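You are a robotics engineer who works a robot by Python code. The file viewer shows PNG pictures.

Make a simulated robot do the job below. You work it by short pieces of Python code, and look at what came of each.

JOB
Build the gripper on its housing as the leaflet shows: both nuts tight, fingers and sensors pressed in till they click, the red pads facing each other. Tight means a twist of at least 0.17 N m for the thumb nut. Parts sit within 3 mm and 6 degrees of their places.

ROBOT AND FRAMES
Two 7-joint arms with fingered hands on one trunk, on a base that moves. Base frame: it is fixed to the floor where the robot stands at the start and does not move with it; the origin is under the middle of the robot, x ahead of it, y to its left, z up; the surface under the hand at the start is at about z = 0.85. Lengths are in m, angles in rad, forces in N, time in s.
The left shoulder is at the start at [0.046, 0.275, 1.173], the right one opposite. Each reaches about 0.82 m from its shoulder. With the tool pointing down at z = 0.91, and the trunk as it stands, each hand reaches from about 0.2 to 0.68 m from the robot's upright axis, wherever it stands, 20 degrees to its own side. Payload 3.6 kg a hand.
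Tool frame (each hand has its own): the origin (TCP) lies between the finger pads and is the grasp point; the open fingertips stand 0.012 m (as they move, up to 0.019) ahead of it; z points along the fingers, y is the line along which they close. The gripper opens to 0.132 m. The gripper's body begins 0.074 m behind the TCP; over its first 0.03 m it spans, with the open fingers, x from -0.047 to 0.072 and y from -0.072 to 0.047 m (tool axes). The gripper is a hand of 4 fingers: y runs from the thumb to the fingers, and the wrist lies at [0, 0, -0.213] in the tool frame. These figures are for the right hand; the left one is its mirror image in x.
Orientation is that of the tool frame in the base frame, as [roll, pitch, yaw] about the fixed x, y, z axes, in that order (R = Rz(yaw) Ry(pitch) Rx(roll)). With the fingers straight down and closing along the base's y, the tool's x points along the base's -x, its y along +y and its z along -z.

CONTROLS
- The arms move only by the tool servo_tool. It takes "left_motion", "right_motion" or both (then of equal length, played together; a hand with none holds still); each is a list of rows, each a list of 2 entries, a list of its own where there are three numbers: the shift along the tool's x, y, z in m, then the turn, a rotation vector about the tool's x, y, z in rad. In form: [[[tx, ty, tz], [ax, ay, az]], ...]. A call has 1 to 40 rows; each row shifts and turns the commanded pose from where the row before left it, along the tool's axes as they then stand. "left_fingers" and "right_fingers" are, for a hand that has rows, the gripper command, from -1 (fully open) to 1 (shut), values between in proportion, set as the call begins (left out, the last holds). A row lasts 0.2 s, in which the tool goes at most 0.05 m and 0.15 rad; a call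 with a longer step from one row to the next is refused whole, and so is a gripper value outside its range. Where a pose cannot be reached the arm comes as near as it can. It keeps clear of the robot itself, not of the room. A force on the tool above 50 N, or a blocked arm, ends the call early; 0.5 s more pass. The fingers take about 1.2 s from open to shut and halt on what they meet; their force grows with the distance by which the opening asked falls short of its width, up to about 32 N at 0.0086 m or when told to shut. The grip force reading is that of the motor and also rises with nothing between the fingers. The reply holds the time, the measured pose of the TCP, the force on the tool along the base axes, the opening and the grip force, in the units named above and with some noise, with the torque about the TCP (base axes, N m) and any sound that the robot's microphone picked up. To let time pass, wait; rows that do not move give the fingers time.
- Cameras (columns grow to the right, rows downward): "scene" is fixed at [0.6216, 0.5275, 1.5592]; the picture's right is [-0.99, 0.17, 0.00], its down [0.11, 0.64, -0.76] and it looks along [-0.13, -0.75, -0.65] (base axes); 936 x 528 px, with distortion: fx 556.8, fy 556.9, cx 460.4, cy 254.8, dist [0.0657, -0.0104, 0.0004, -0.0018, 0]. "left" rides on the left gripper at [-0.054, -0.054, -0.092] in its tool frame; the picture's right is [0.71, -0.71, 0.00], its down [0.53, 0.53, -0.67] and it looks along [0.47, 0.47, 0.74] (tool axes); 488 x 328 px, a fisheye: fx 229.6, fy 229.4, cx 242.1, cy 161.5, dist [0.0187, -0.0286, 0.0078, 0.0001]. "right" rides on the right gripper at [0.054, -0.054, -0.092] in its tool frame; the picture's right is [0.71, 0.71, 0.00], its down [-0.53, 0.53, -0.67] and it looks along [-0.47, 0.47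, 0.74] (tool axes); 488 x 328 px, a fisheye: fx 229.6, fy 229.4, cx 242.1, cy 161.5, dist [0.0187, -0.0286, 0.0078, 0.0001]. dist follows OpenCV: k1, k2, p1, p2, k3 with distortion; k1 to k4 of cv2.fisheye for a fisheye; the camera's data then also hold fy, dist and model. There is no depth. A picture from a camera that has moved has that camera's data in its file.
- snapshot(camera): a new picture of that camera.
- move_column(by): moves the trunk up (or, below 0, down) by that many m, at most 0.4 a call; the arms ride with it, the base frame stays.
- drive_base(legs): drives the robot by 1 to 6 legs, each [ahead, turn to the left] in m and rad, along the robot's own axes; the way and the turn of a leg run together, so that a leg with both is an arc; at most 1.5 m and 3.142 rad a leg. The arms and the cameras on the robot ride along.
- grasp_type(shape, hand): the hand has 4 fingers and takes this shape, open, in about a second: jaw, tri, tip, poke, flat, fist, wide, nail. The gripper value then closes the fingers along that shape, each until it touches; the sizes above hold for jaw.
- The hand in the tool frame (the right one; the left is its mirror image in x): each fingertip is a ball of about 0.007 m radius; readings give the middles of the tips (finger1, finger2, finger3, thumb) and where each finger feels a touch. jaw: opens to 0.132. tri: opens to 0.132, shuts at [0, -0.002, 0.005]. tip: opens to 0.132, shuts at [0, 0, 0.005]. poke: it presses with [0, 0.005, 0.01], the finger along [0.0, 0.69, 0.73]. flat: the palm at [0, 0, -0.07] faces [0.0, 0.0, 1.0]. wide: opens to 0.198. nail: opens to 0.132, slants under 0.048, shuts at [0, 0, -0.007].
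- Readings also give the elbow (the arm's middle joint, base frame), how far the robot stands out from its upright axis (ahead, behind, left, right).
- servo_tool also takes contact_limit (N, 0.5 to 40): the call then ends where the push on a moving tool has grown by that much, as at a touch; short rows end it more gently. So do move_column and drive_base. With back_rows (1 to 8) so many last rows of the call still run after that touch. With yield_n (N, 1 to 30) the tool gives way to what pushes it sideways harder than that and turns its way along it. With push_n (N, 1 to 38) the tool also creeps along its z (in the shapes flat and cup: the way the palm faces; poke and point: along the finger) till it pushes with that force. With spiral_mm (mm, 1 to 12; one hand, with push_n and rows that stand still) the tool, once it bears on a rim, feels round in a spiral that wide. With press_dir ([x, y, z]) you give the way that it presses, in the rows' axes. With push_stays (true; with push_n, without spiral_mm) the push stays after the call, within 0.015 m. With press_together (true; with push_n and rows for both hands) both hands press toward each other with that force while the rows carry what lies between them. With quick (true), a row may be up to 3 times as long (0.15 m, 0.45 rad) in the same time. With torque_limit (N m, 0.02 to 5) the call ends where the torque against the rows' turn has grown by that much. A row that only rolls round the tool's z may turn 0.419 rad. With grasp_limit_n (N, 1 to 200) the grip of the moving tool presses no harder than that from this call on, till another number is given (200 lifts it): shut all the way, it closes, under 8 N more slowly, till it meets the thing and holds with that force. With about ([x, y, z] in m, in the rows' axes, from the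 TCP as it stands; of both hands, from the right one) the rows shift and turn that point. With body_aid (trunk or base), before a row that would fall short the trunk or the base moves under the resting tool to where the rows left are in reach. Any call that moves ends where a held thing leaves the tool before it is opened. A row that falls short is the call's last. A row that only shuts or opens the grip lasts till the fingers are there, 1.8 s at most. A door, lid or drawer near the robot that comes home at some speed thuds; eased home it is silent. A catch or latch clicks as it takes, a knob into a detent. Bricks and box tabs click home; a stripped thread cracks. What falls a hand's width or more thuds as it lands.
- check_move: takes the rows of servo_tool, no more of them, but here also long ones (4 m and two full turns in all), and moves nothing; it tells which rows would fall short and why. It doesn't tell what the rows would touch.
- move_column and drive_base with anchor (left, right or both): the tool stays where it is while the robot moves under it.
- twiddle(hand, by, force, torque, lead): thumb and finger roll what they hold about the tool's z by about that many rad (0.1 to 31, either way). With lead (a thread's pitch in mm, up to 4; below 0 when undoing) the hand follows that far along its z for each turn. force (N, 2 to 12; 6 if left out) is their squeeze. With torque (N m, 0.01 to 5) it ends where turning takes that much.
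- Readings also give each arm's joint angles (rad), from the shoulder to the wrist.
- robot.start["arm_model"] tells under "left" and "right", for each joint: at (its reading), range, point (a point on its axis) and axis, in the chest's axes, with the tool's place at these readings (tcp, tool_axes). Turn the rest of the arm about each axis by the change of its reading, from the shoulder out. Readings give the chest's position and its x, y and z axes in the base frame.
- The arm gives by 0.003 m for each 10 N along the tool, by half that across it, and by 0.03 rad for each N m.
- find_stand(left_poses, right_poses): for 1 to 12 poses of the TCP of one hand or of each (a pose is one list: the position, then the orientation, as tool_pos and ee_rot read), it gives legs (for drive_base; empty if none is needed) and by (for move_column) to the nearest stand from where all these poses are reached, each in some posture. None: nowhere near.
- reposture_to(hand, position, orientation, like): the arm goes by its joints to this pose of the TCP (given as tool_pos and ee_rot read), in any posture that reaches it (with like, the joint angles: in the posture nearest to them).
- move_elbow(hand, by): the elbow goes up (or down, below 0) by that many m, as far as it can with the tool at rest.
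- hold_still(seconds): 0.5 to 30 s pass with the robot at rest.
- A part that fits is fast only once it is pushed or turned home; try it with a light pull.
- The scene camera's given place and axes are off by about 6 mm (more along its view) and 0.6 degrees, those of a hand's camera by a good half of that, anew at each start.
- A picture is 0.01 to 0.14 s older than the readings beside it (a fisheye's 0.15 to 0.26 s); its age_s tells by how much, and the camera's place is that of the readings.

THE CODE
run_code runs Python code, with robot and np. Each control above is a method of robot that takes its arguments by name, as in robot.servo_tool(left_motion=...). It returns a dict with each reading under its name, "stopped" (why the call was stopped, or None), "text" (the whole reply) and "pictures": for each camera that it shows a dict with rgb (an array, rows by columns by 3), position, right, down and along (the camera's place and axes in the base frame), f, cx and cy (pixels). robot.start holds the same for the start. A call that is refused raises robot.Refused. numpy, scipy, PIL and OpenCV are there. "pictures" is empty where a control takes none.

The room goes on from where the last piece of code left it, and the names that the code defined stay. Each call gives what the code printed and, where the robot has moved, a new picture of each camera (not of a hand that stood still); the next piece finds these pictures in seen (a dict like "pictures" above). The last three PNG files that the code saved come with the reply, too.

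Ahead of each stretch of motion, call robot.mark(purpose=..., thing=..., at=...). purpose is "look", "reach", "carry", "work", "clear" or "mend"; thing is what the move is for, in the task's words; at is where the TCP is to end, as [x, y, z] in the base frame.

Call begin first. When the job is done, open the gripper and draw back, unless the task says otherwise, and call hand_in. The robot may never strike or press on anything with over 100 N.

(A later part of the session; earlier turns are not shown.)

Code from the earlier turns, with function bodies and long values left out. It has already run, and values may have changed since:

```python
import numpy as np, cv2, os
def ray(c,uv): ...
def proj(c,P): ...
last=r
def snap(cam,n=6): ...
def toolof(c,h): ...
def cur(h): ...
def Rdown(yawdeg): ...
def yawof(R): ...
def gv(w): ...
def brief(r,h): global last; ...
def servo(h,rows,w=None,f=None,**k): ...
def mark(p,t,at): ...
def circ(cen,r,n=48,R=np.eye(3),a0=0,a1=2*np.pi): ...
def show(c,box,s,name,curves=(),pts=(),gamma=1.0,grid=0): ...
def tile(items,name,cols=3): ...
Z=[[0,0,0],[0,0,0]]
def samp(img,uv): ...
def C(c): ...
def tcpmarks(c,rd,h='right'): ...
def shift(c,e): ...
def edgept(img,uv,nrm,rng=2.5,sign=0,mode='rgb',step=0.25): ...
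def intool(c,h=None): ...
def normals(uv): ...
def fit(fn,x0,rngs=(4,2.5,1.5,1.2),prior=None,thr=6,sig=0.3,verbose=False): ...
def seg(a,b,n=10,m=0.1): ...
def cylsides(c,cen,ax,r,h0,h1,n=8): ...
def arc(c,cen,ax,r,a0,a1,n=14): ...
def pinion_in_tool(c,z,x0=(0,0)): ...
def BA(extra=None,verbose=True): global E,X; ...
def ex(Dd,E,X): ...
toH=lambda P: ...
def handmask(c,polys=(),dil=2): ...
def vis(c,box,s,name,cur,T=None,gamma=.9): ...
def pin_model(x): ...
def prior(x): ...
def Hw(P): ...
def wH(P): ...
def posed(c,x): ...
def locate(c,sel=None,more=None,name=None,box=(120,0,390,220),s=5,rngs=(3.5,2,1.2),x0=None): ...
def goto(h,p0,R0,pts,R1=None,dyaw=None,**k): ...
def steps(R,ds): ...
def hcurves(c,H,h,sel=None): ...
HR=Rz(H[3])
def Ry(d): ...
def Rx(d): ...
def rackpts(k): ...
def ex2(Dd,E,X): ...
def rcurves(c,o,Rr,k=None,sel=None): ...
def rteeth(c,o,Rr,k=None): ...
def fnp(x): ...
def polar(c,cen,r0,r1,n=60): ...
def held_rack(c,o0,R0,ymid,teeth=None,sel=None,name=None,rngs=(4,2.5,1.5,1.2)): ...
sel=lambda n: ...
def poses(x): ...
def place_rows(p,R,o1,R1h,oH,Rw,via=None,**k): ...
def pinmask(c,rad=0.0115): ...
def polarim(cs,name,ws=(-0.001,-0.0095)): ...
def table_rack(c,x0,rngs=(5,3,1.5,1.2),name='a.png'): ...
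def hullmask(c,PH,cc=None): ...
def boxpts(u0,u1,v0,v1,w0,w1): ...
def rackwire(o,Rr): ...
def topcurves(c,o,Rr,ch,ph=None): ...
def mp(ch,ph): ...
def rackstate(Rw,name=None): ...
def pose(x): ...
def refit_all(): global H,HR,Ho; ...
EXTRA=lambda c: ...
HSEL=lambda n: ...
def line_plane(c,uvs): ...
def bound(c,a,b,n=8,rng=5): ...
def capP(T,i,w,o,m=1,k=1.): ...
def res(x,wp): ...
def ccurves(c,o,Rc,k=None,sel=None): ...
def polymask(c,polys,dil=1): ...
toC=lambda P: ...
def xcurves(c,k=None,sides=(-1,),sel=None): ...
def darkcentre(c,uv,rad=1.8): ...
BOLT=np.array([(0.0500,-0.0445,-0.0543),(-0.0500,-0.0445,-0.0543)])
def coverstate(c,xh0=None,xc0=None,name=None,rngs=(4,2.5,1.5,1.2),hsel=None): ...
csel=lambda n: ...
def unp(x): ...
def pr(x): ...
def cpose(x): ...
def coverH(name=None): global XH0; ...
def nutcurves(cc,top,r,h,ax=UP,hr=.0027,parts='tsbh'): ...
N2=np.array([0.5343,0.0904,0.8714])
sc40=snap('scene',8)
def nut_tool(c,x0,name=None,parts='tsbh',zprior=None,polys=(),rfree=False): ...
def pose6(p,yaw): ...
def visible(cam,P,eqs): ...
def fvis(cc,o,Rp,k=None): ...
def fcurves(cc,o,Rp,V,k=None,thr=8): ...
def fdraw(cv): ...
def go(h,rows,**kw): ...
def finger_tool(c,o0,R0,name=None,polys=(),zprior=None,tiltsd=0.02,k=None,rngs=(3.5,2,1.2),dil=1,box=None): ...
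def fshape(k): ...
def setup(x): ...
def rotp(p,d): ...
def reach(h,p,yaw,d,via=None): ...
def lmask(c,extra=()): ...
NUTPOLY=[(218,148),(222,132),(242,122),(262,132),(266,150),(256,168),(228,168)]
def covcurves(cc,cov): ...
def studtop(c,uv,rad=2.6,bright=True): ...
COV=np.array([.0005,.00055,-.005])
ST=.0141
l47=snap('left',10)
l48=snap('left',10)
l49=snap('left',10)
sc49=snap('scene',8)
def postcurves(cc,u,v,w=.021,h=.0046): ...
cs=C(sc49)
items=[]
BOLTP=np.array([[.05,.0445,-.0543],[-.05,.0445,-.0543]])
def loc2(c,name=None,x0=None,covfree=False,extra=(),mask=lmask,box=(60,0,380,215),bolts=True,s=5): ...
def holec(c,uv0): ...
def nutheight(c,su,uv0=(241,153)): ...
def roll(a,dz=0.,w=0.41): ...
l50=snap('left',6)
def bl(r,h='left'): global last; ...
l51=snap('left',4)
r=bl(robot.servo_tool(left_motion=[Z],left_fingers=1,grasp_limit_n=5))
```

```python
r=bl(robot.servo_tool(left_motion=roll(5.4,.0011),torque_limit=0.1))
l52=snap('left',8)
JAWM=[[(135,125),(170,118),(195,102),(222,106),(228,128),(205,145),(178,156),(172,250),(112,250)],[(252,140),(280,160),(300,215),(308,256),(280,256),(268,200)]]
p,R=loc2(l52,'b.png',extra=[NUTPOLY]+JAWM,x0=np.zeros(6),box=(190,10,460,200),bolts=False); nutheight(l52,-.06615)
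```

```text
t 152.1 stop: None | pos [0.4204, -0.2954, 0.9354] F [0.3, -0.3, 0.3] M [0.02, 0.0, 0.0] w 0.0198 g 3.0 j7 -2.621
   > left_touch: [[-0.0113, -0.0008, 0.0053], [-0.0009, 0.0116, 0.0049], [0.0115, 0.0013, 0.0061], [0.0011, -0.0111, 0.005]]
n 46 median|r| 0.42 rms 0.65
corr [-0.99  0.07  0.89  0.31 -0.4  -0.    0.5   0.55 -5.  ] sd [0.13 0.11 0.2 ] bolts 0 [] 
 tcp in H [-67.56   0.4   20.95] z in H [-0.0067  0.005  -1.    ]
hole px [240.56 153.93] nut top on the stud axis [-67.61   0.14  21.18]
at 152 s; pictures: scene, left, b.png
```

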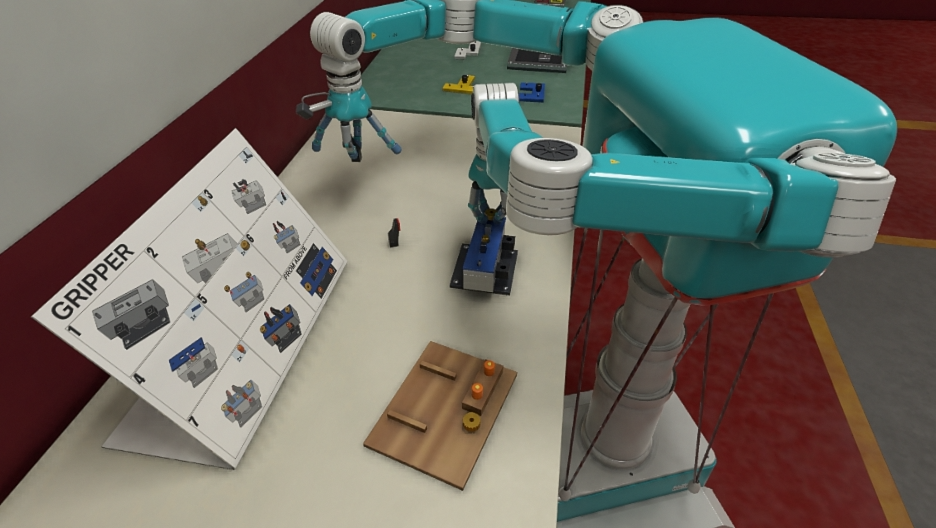

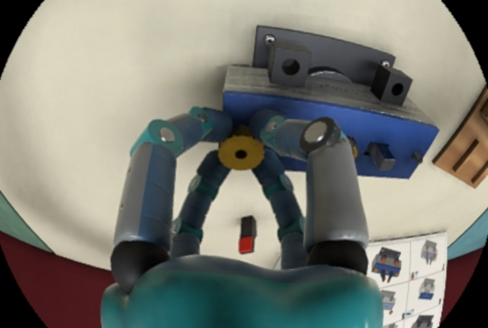

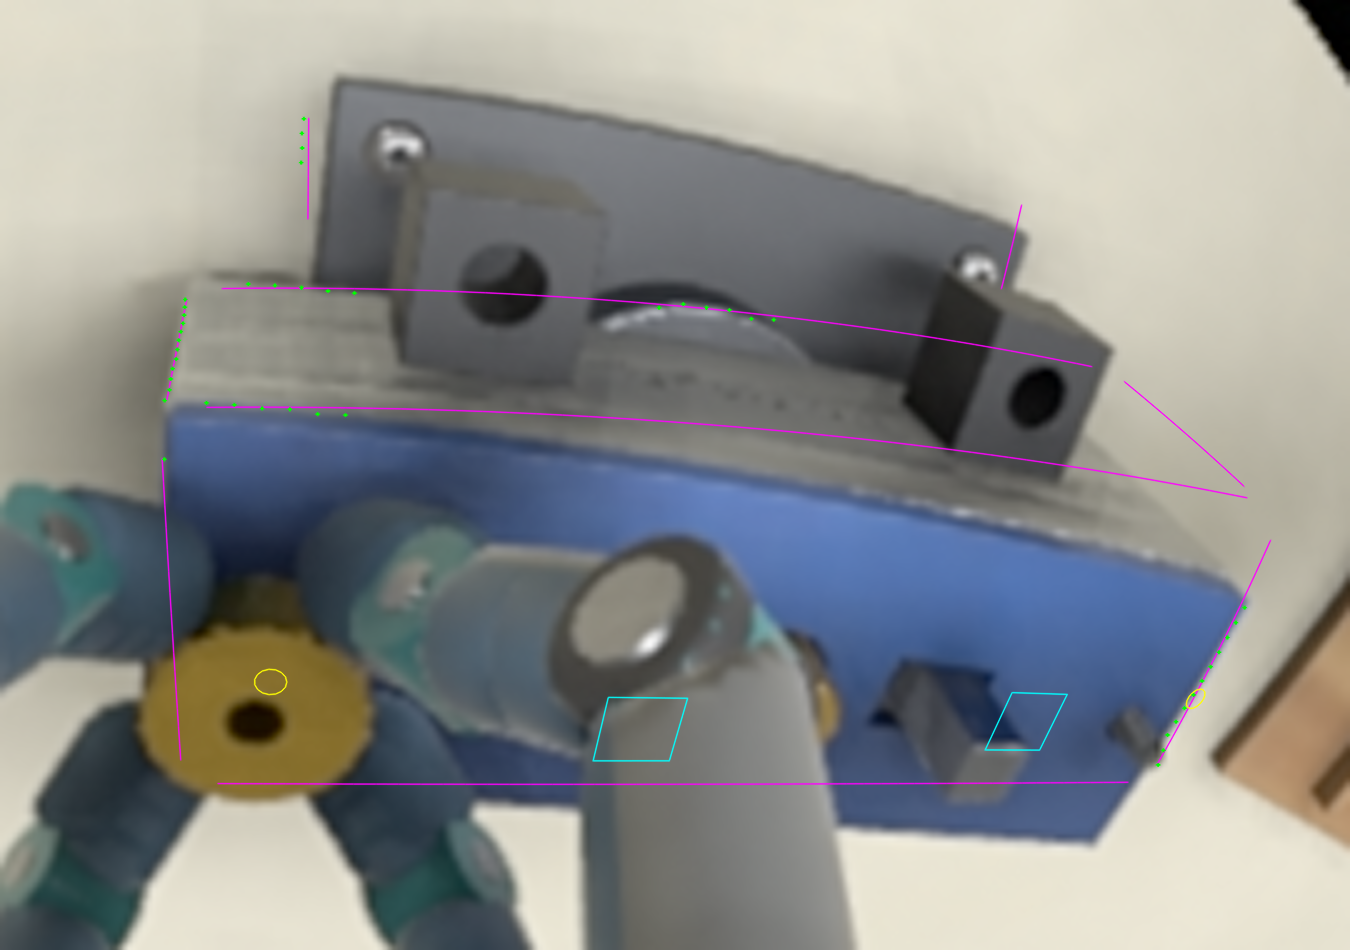

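```python
r=bl(robot.servo_tool(left_motion=[Z],left_fingers=gv(.030)))
l53=snap('left',8); sc53=snap('scene',10)
p,R=loc2(l53,'b.png',extra=[NUTPOLY]+JAWM,x0=np.zeros(6),box=(190,10,460,200),bolts=False); nutheight(l53,-.06615)
def scnut(c,su,w0=.02):
    cs=C(c); uv=darkcentre(c,proj(cs,Hw([su,0,w0])),2.2); a,b=proj(cs,Hw([su,0,0.])),proj(cs,Hw([su,0,.03])); return uv.round(2),round(float((uv-a)@(b-a)/((b-a)@(b-a))*30),2)
print(scnut(sc49,-.066),scnut(sc53,-.066))
```

```text
t 153.1 stop: None | pos [0.4203, -0.2953, 0.9355] F [0.3, -0.2, -0.5] M [-0.03, 0.0, 0.0] w 0.029 g 0.0 j7 -2.618
n 135 median|r| 0.33 rms 0.5
corr [ 1.5   2.18 -1.69 -1.37 -1.72  2.14  0.5   0.54 -5.01] sd [0.09 0.08 0.15] bolts 0 [] 
 tcp in H [-65.47  -0.02  20.1 ] z in H [-0.0084  0.0027 -1.    ]
hole px [240.49 153.61] nut top on the stud axis [-65.55   0.09  20.5 ]
(array([491.  , 211.37]), 21.45) (array([491.02, 211.58]), 20.98)
at 153 s; pictures: scene, left, b.png
```

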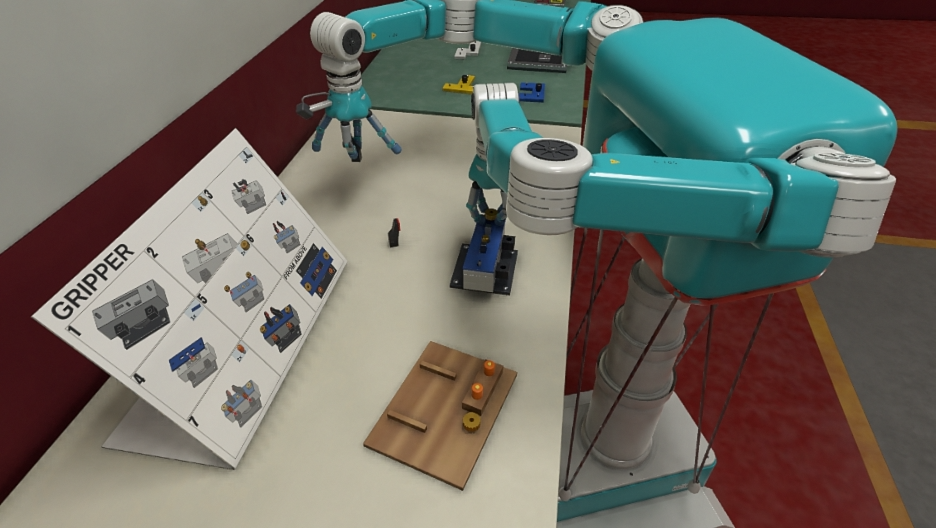

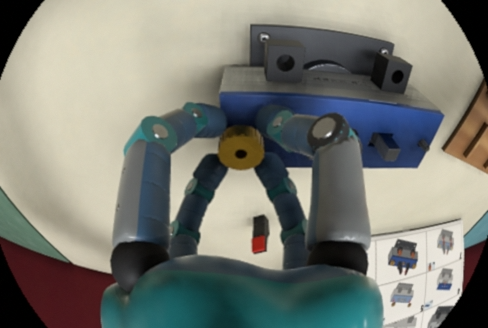

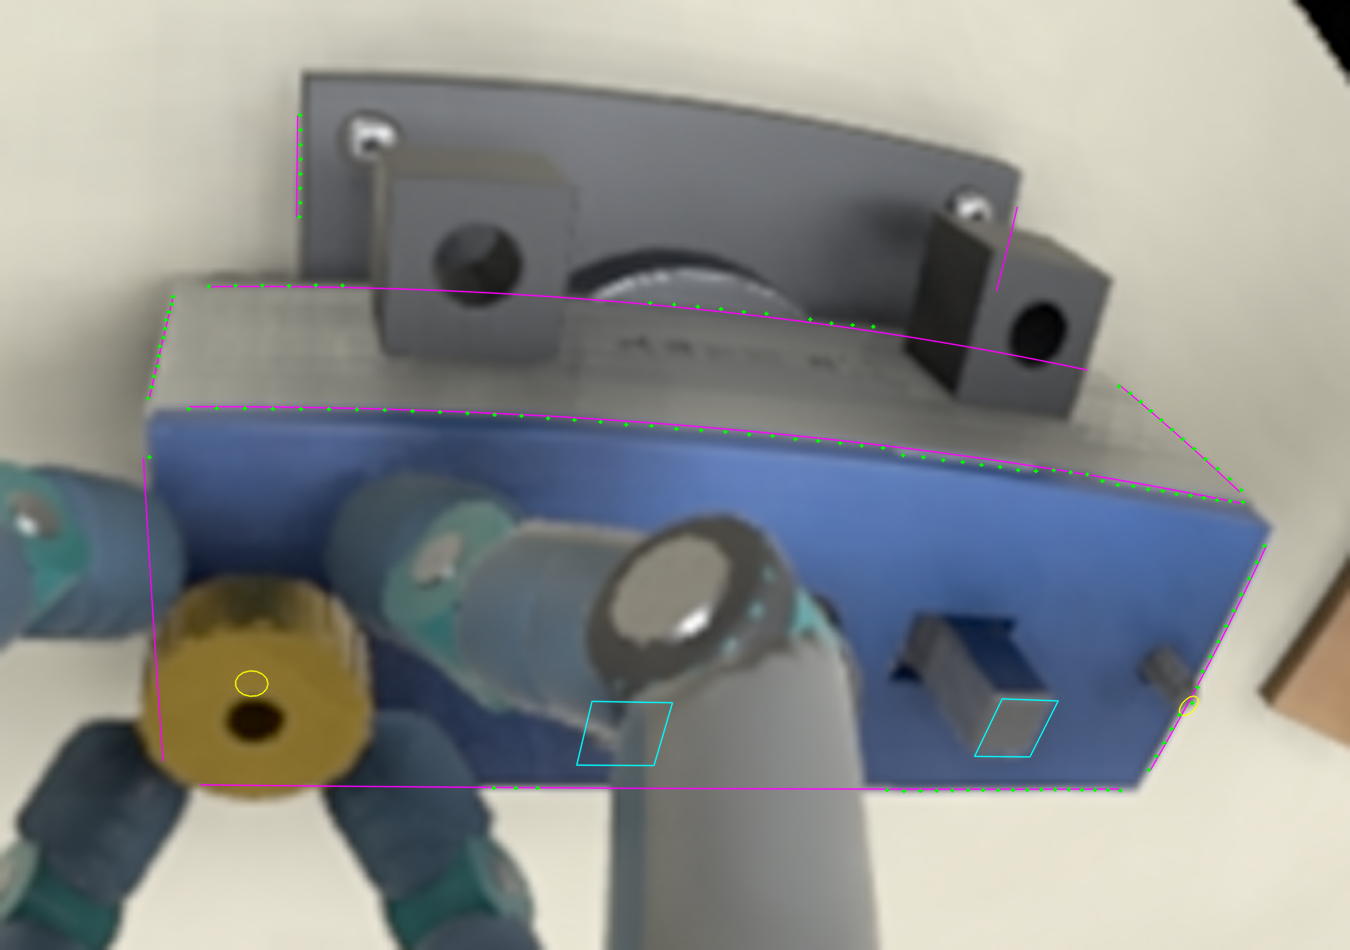

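```python
def stroke(back,fwd,dz=.0009,tl=0.1,g=5):
    rows=roll(-back); t=robot.check_move(left_motion=rows+roll(fwd,dz))['text']
    if 'every row is in reach' not in t: print('NOT MOVED',t); return None
    bl(robot.servo_tool(left_motion=rows))
    bl(robot.servo_tool(left_motion=[Z],left_fingers=1,grasp_limit_n=g))
    return bl(robot.servo_tool(left_motion=roll(fwd,dz),torque_limit=tl))
r=stroke(5.44,5.62)
if r and not r['stopped']:
    r=bl(robot.servo_tool(left_motion=[Z],left_fingers=gv(.030)))
    l54=snap('left',8); sc54=snap('scene',10)
    p,R=loc2(l54,'b.png',extra=[NUTPOLY]+JAWM,x0=np.zeros(6),box=(190,10,460,200),bolts=False); nutheight(l54,-.06615); print(scnut(sc54,-.066))
```

```text
t 156.5 stop: None | pos [0.4215, -0.2941, 0.9341] F [-0.4, -0.3, 0.5] M [0.0, -0.03, 0.01] w 0.0304 g 0.1 j7 2.805
t 158.0 stop: None | pos [0.4214, -0.294, 0.9343] F [0.1, 1.7, -0.3] M [0.03, 0.01, 0.04] w 0.0191 g 5.1 j7 2.801
   > left_touch: [[-0.0107, -0.0007, 0.0048], [0.0001, 0.0126, 0.0047], [0.0128, 0.0003, 0.0056], [0.0011, -0.0123, 0.005]]
t 161.7 stop: None | pos [0.4208, -0.2956, 0.9331] F [-1.6, 0.6, -0.2] M [0.01, 0.01, 0.03] w 0.0205 g 4.4 j7 -2.806
   > left_touch: [[-0.0114, -0.0012, 0.005], [-0.0015, 0.0123, 0.0049], [0.0123, 0.0006, 0.005], [0.0006, -0.012, 0.0046]]
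t 163.4 stop: None | pos [0.4209, -0.2953, 0.9328] F [0.4, 0.7, 1.2] M [0.01, -0.01, 0.0] w 0.0299 g 0.0 j7 -2.803
   > left_touch: [-, -, -, [0.0029, -0.0231, 0.013]]
n 139 median|r| 0.22 rms 0.4
corr [ 0.64  0.38  0.67 -1.67 -1.25  2.53  0.5   0.54 -5.01] sd [0.08 0.09 0.13] bolts 0 [] 
 tcp in H [-65.95  -0.02  18.82] z in H [-0.0064  0.0061 -1.    ]
hole px [240.9  154.08] nut top on the stud axis [-65.8    0.03  19.57]
(array([490.96, 212.19]), 19.57)
at 163 s; pictures: scene, left, b.png
```

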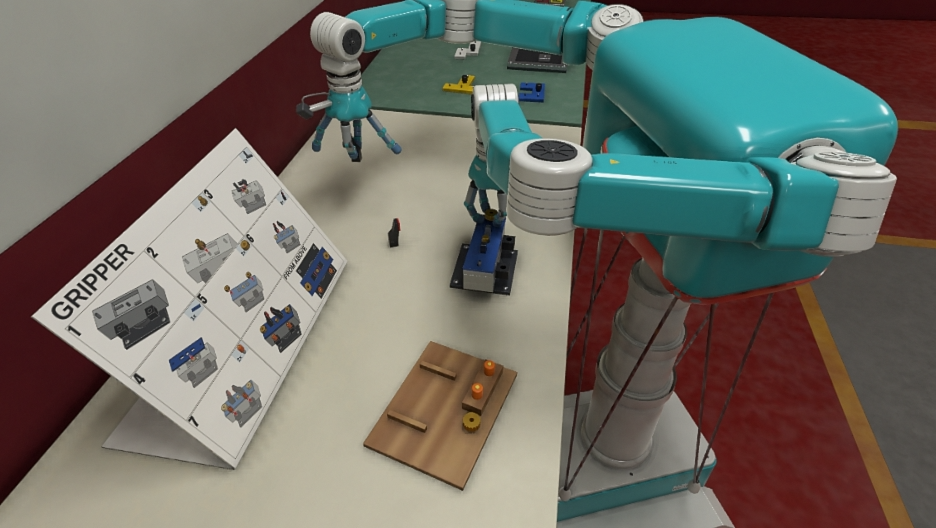

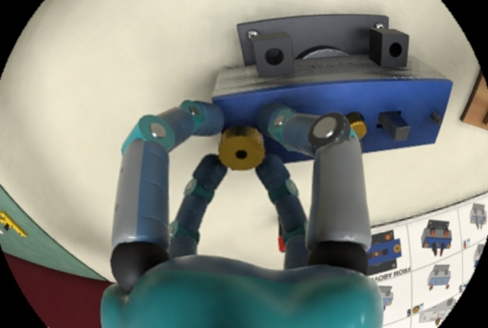

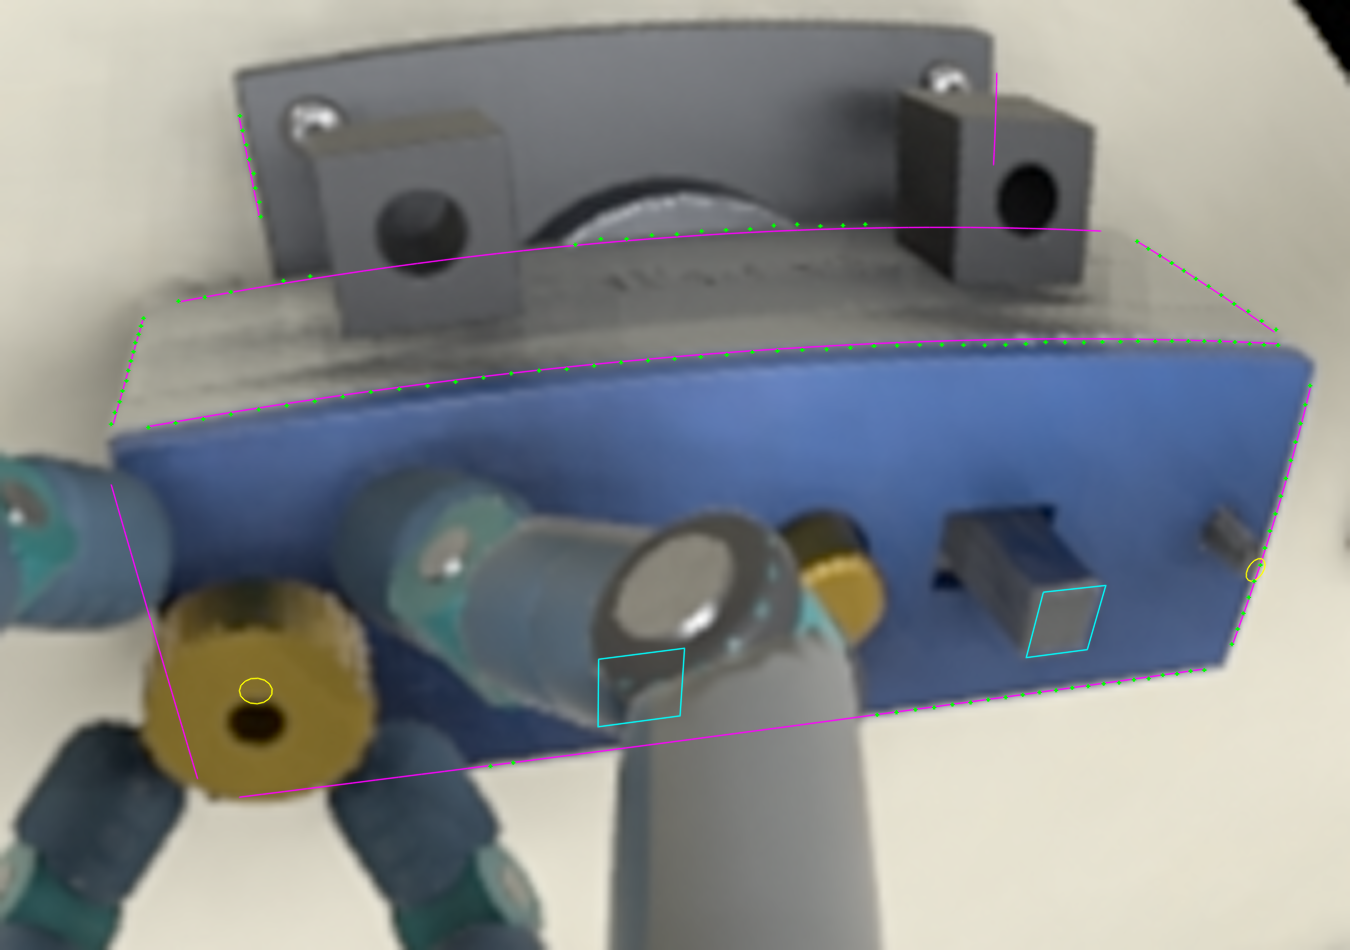

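```python
def stroke(back,fwd,up=0.,dz=.0005,tl=0.1,g=5):
    rows=roll(-back); rows[0]=[[0,0,-up],rows[0][1]]; t=robot.check_move(left_motion=rows+roll(fwd,dz))['text']
    if 'every row is in reach' not in t: print('NOT MOVED',t); return None
    bl(robot.servo_tool(left_motion=rows))
    bl(robot.servo_tool(left_motion=[Z],left_fingers=1,grasp_limit_n=g))
    return bl(robot.servo_tool(left_motion=roll(fwd,dz),torque_limit=tl))
r=stroke(5.62,5.62,up=.0018,dz=.0004)
if r and not r['stopped']:
    r=bl(robot.servo_tool(left_motion=[Z],left_fingers=gv(.030)))
    l55=snap('left',8); sc55=snap('scene',10)
    p,R=loc2(l55,'b.png',extra=[NUTPOLY]+JAWM,x0=np.zeros(6),box=(190,10,460,200),bolts=False); nutheight(l55,-.06615); print(scnut(sc55,-.066,.0187))
```

```text
t 167.0 stop: None | pos [0.4209, -0.296, 0.9349] F [-0.5, 0.6, -1.0] M [0.03, 0.03, -0.02] w 0.0298 g 0.0 j7 2.803
t 168.1 stop: None | pos [0.4209, -0.2953, 0.9351] F [0.5, 1.6, 0.0] M [0.02, 0.02, 0.04] w 0.017 g 4.3 j7 2.8
   > left_touch: [[-0.0101, -0.0013, 0.0052], [-0.0014, 0.0113, 0.005], [0.0124, 0.0005, 0.0051], [0.0011, -0.0112, 0.0055]]
t 171.8 stop: None | pos [0.421, -0.2945, 0.9349] F [0.7, -0.8, -0.4] M [-0.02, -0.03, 0.04] w 0.0173 g 3.9 j7 -2.798
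   > left_touch: [[-0.01, -0.0011, 0.0068], [-0.0014, 0.0123, 0.0053], [0.012, 0.0008, 0.0051], [0.0004, -0.0116, 0.0058]]
t 173.0 stop: None | pos [0.4199, -0.2943, 0.9361] F [-0.3, 0.1, -0.4] M [0.04, 0.0, 0.01] w 0.03 g 0.0 j7 -2.794
n 140 median|r| 0.23 rms 0.43
corr [ 0.55  1.92 -1.59 -2.3  -1.01  2.74  0.5   0.54 -5.01] sd [0.08 0.09 0.13] bolts 0 [] 
 tcp in H [-65.73   0.5   20.19] z in H [-0.0072  0.0002 -1.    ]
hole px [240.66 152.11] nut top on the stud axis [-65.83   0.04  18.66]
(array([491.01, 212.43]), 19.02)
at 173 s; pictures: scene, b.png
```

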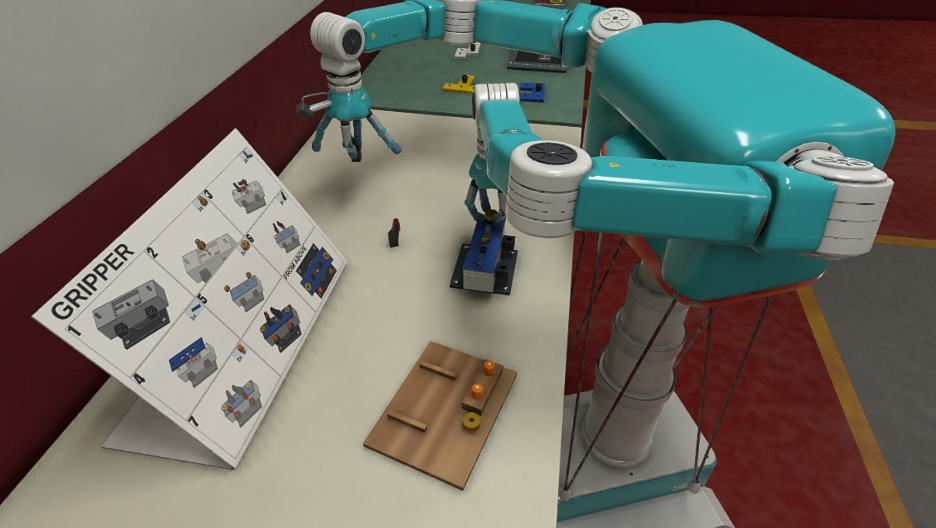

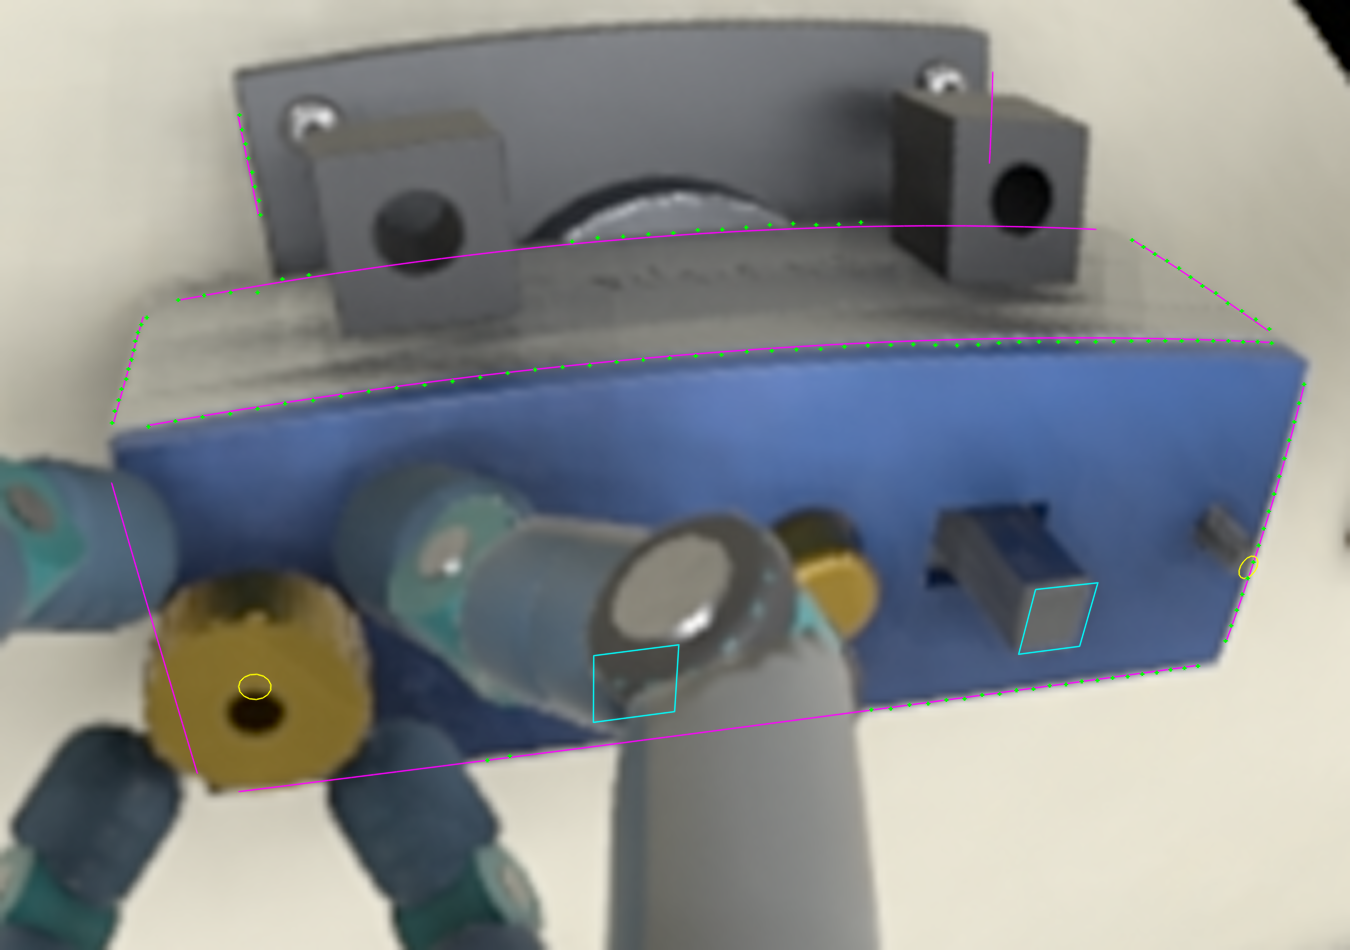

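```python
rows=roll(-5.62); bl(robot.servo_tool(left_motion=rows))
bl(robot.servo_tool(left_motion=[Z],left_fingers=1,grasp_limit_n=5))
r=bl(robot.servo_tool(left_motion=roll(5.62,.0003,w=.3),torque_limit=0.1))
```

```text
t 176.5 stop: None | pos [0.4204, -0.2952, 0.9342] F [-0.3, -0.3, -0.7] M [-0.01, 0.0, 0.01] w 0.0311 g 0.2 j7 2.808
t 177.6 stop: None | pos [0.4203, -0.2949, 0.9345] F [0.1, -0.6, 0.8] M [-0.02, -0.03, 0.0] w 0.02 g 3.5 j7 2.805
   > left_touch: [[-0.009, 0.0003, 0.0052], [0.0, 0.011, 0.0045], [0.0131, 0.0004, 0.0061], [0.0003, -0.0112, 0.0046]]
t 180.7 stop: stopped in row 14 (left hand): the torque grew by the amount asked; the commanded pose is now the measured one | pos [0.4231, -0.297, 0.9344] F [0.6, -0.2, -0.2] M [0.03, -0.04, -0.02] w 0.0178 g 5.3 j7 -0.586
   > left_touch: [[-0.0093, -0.0003, 0.0045], [-0.0004, 0.0113, 0.0051], [0.0115, -0.0004, 0.0053], [-0.0008, -0.011, 0.0054]]
at 181 s; pictures: scene, left
```

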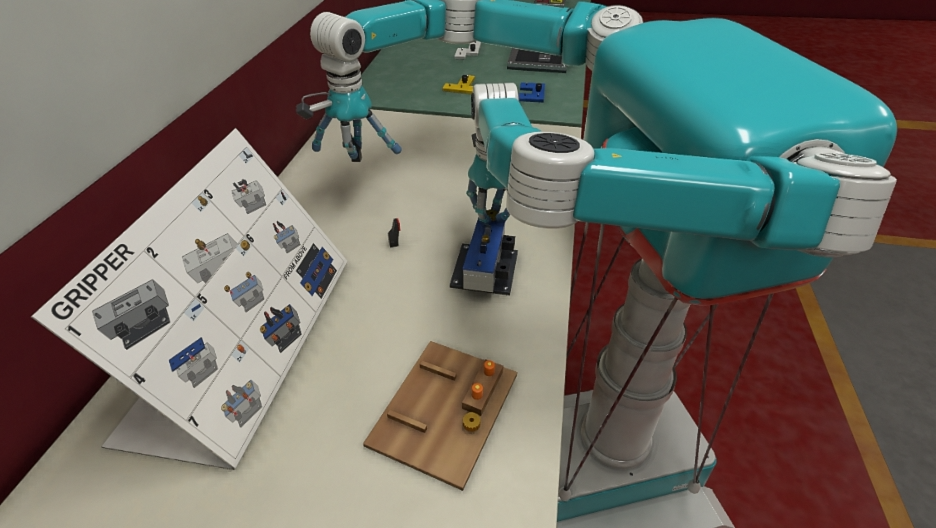

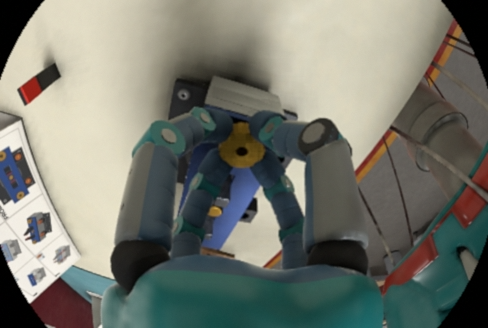

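```python
bl(robot.servo_tool(left_motion=[Z,Z],left_fingers=1,grasp_limit_n=16))
r=bl(robot.servo_tool(left_motion=[[[0,0,0],[0,0,.04]]]*30+[Z,Z],torque_limit=0.24))
r=bl(robot.hold_still(seconds=0.5))
```

```text
t 181.6 stop: None | pos [0.4231, -0.297, 0.9339] F [-0.3, -1.0, 0.7] M [-0.04, -0.03, -0.08] w 0.0185 g 16.5 j7 -0.588
   > left_touch: [[-0.0098, -0.0006, 0.0044], [-0.0004, 0.0113, 0.0057], [0.0119, -0.0001, 0.0042], [-0.0006, -0.0106, 0.0047]]
t 183.2 stop: stopped in row 5 (left hand): the torque grew by the amount asked; the commanded pose is now the measured one | pos [0.4224, -0.2964, 0.9334] F [0.1, -0.1, 0.4] M [-0.01, 0.0, 0.22] w 0.0188 g 16.3 j7 -0.726
   > left_touch: [[-0.01, 0.0003, 0.0049], [0.0009, 0.0115, 0.005], [0.0124, -0.0003, 0.0037], [-0.0004, -0.0112, 0.0052]]
t 183.8 stop: None | pos [0.4224, -0.2963, 0.9335] F [-0.8, -0.5, 2.4] M [-0.04, -0.01, 0.2] w 0.0185 g 16.1 j7 -0.728
   > left_touch: [[-0.0101, 0.0002, 0.0048], [0.0001, 0.0113, 0.0052], [0.0122, -0.0002, 0.0039], [0.0003, -0.012, 0.0053]]
at 184 s; pictures: scene, left
```

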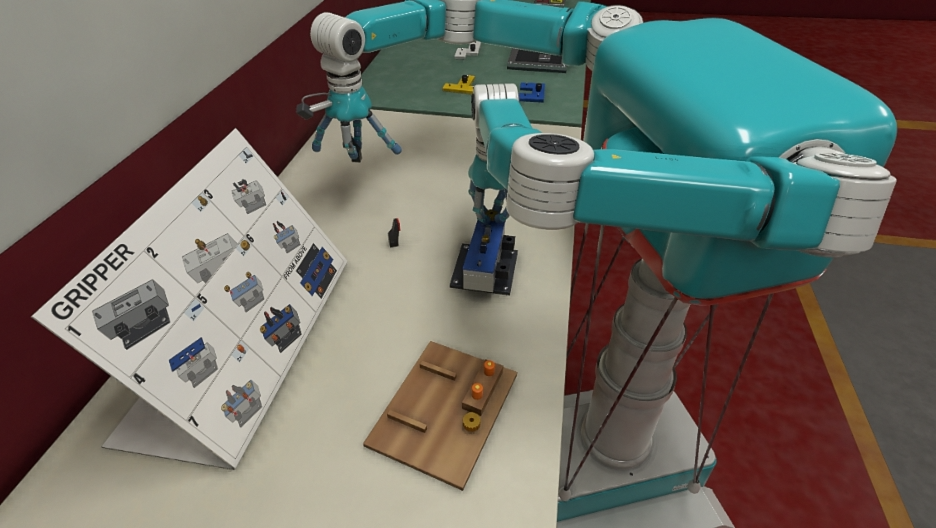

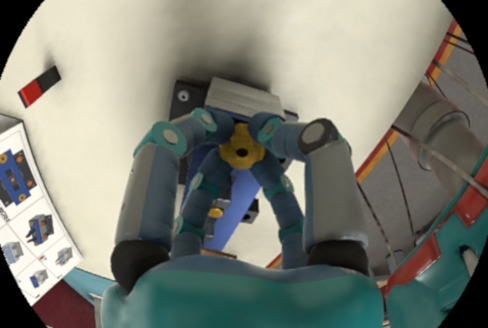

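```python
l56=snap('left',8)
r=bl(robot.servo_tool(left_motion=[[[0,0,0],[0,0,.025]]]*2+[Z,Z,Z]))
l57=snap('left',8)
tile([(l56,(200,110,285,190),9,[],(),.7),(l57,(200,110,285,190),9,[],(),.7)],'a.png',2)
```

```text
t 185.2 stop: None | pos [0.4224, -0.2964, 0.9337] F [-0.3, -0.9, -0.7] M [0.01, 0.0, 0.27] w 0.0185 g 16.3 j7 -0.77
   > left_touch: [[-0.0108, -0.0015, 0.0048], [0.0001, 0.0109, 0.0048], [0.0121, 0.0011, 0.004], [-0.0003, -0.0106, 0.0052]]
at 185 s; pictures: scene, a.png
```

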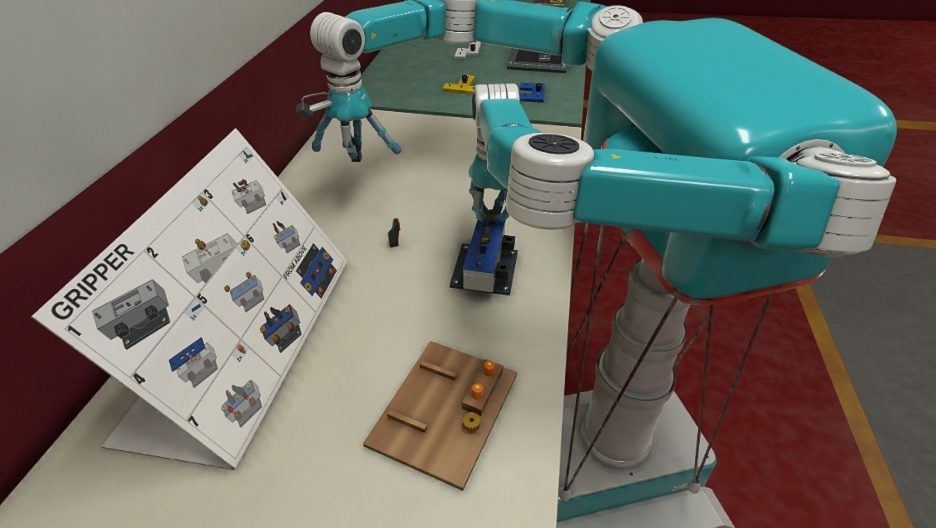

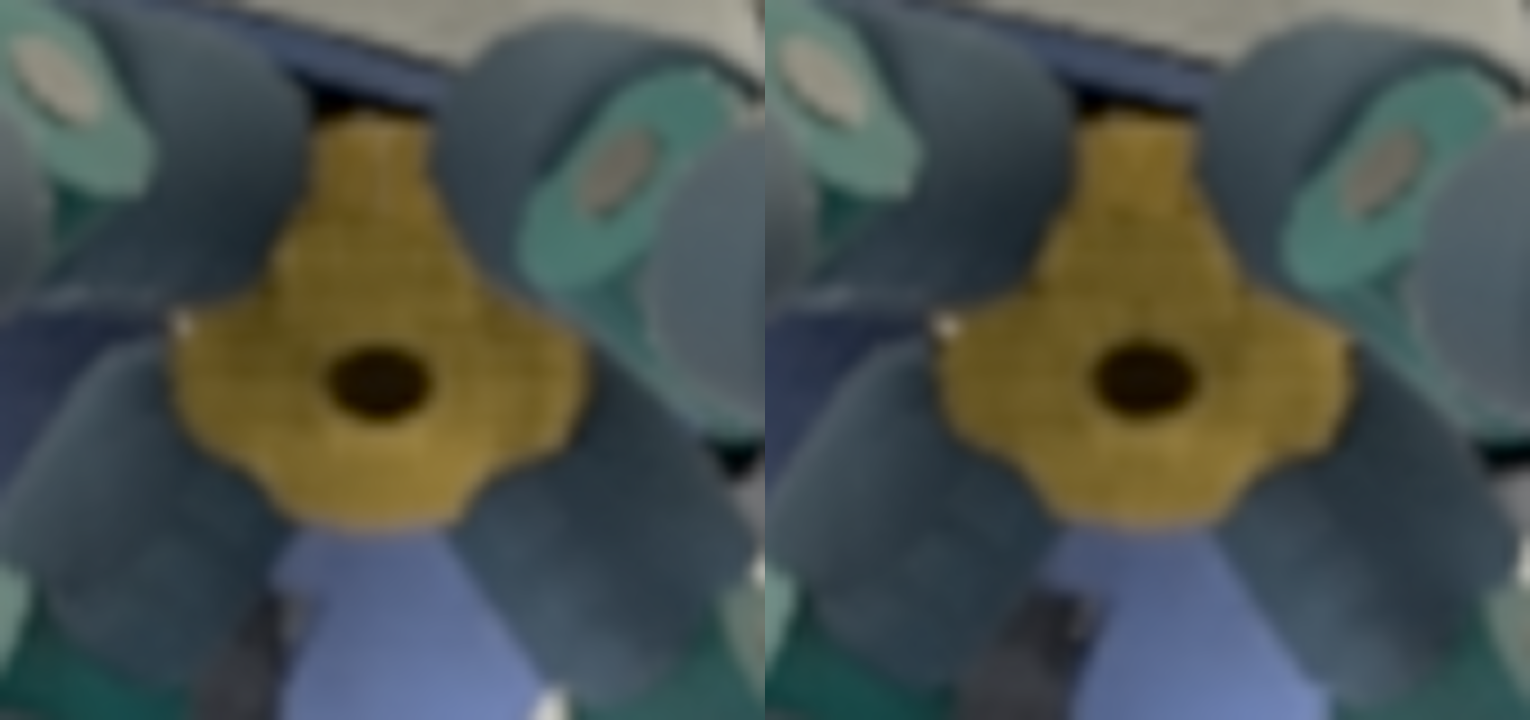

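```python
p,R=cur('left'); mark('clear','thumb nut',p)
r=robot.grasp_type(shape='tip',hand='left'); bl(r)
l58=snap('left',6)
p,R=cur('left'); print(yawof(R))
tg=N2+[0,0,.026]+np.array([.0005,-.0005,0])
mark('reach','thumb nut',N2+[0,0,.001])
rows=goto('left',p,R,[p+[0,0,.065],np.r_[tg[:2],0.975],tg],Rdown(213),dyaw=213-yawof(R),rnd=0.035,vmax=0.045,turn=(.1,.85))
r=go('left',rows+[Z,Z],w=0.036)
l59=snap('left',8); sc59=snap('scene',10)
p,R=toolof(l59,'left'); print(R.T@(N2-p))
x=nut_tool(l59,R.T@(N2-p),'a.png',zprior=(p[2]-.8714,.0007))
show(sc59,(435,182,545,302),10,'b.png',gamma=.8); print(scnut(sc59,-.066,.018))
```

```text
t 186.2 stop: None | pos [0.4226, -0.296, 0.9335] F [0.1, 0.1, -0.2] M [-0.03, 0.01, 0.05] w 0.1235 g 0.1 j7 -0.777
128.94819762578743
t 190.6 stopped: None | tool_pos=[0.5348, 0.0918, 0.8964] wrist_force=[0.0, 0.3, 0.4] moment=[0.02, 0.01, -0.02] width=0.0355 gripper_force=0.1 joint angles=[1.403, 1.091, -1.466, 1.815, -1.548, 1.314, -0.052]
   > right_touch: [-, [-0.0004, 0.0079, 0.005], -, [-0.0003, -0.008, 0.0052]]
   > left joints allow a turn about the tool's z of: [2.793, -2.967]
   pose [0.5358 0.0901 0.8962] yaw 213.11 z [-0.004  -0.0026 -1.    ] tips [[-0.0965, 0.0005, -0.0091], [0.0, 0.0235, 0.0052], [0.0947, 0.0001, -0.0074], [0.0005, -0.0247, 0.0052]]
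[0.001  0.0011 0.0248]
n 73 median|r| 0.33 rms 0.5
nut top in tool mm [ 0.64  0.88 25.29] tilt deg [ 0.1 -0.7] r 12.08 sd [0.21 0.22 0.45 9.15 9.51 0.04]
(array([491.  , 212.58]), 18.66)
at 191 s; pictures: scene, left, a.png, b.png
```

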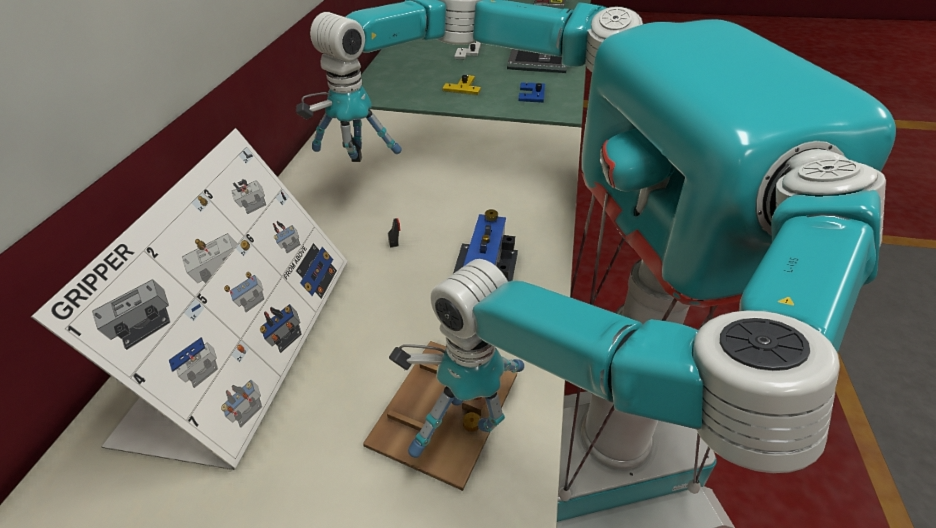

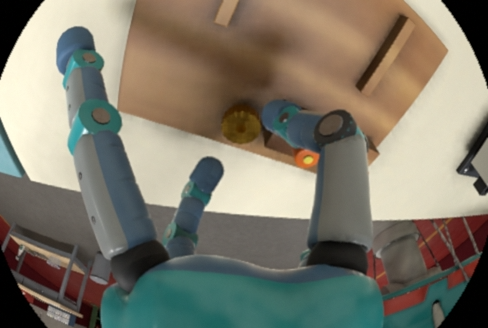

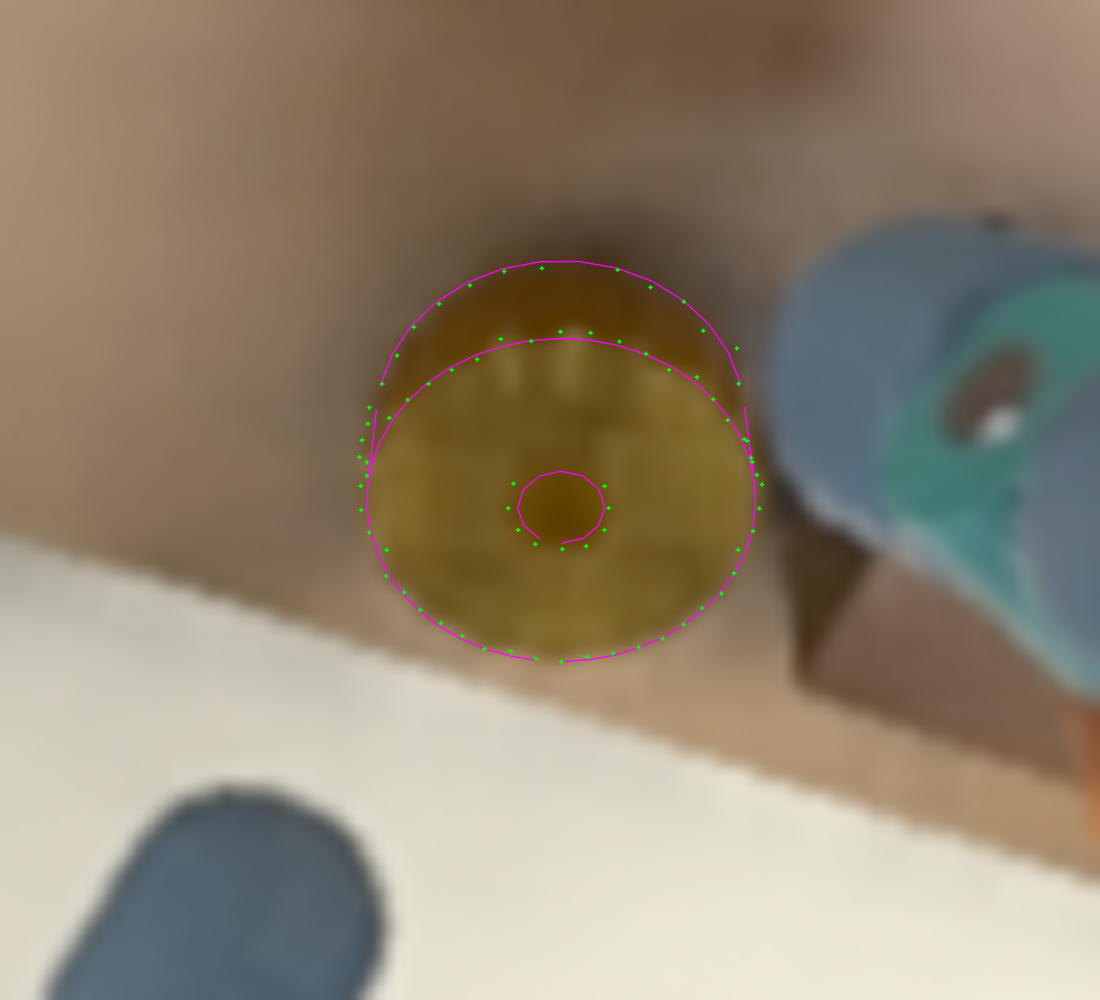

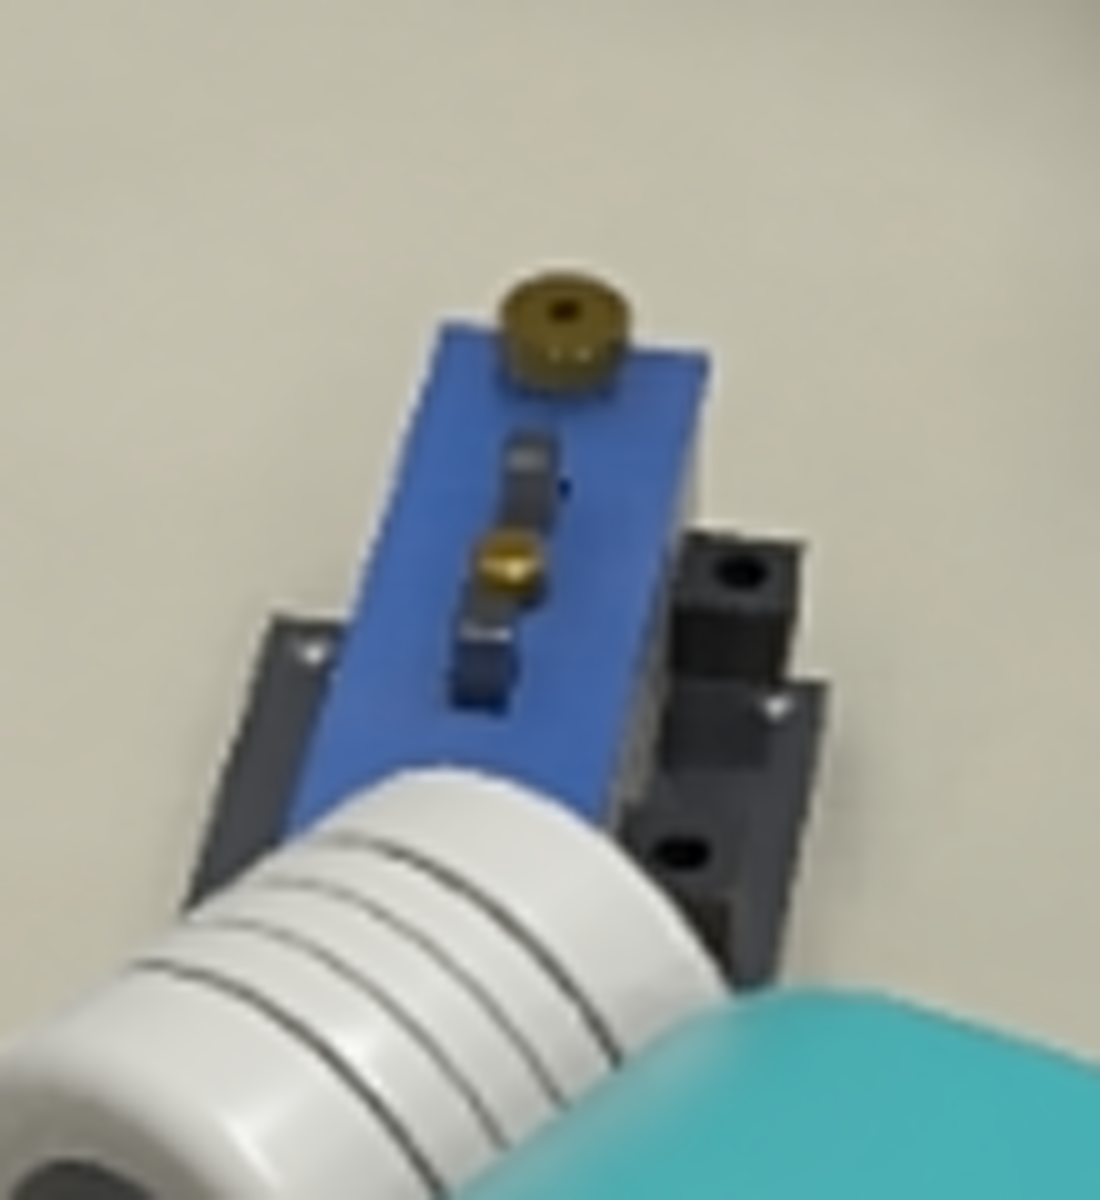

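```python
rows=[[[.0004,.0010,.006],[0,0,0]],[[0,0,.009],[0,0,0]],[[0,0,.006],[0,0,0]],[[0,0,.0032],[0,0,0]]]
r=go('left',rows+[Z,Z])
l60=snap('left',8); x=nut_tool(l60,[0,0,.001],'a.png')
```

```text
t 192.1 stopped: None | tool_pos=[0.5343, 0.0912, 0.872] wrist_force=[-0.1, 0.3, 0.1] moment=[-0.04, -0.04, 0.04] width=0.0355 gripper_force=0.0 joint angles=[1.358, 1.066, -1.494, 1.798, -1.597, 1.265, -0.047]
   > right_touch: [-, [-0.0008, 0.0092, 0.0049], -, [0.0002, -0.0073, 0.0041]]
   > left joints allow a turn about the tool's z of: [2.967, -2.967]
   pose [0.5346 0.0913 0.8721] yaw 213.03 z [-0.0043 -0.0021 -1.    ] tips [[-0.0965, 0.0005, -0.0091], [0.0, 0.0235, 0.0052], [0.0947, 0.0001, -0.0074], [0.0005, -0.0247, 0.0052]]
n 63 median|r| 0.42 rms 0.65
nut top in tool mm [-0.13 -1.46  1.41] tilt deg [ 1.4 -0.1] r 12.11 sd [0.26 0.26 0.46 7.93 9.89 0.05]
at 192 s; pictures: scene, left, a.png
```

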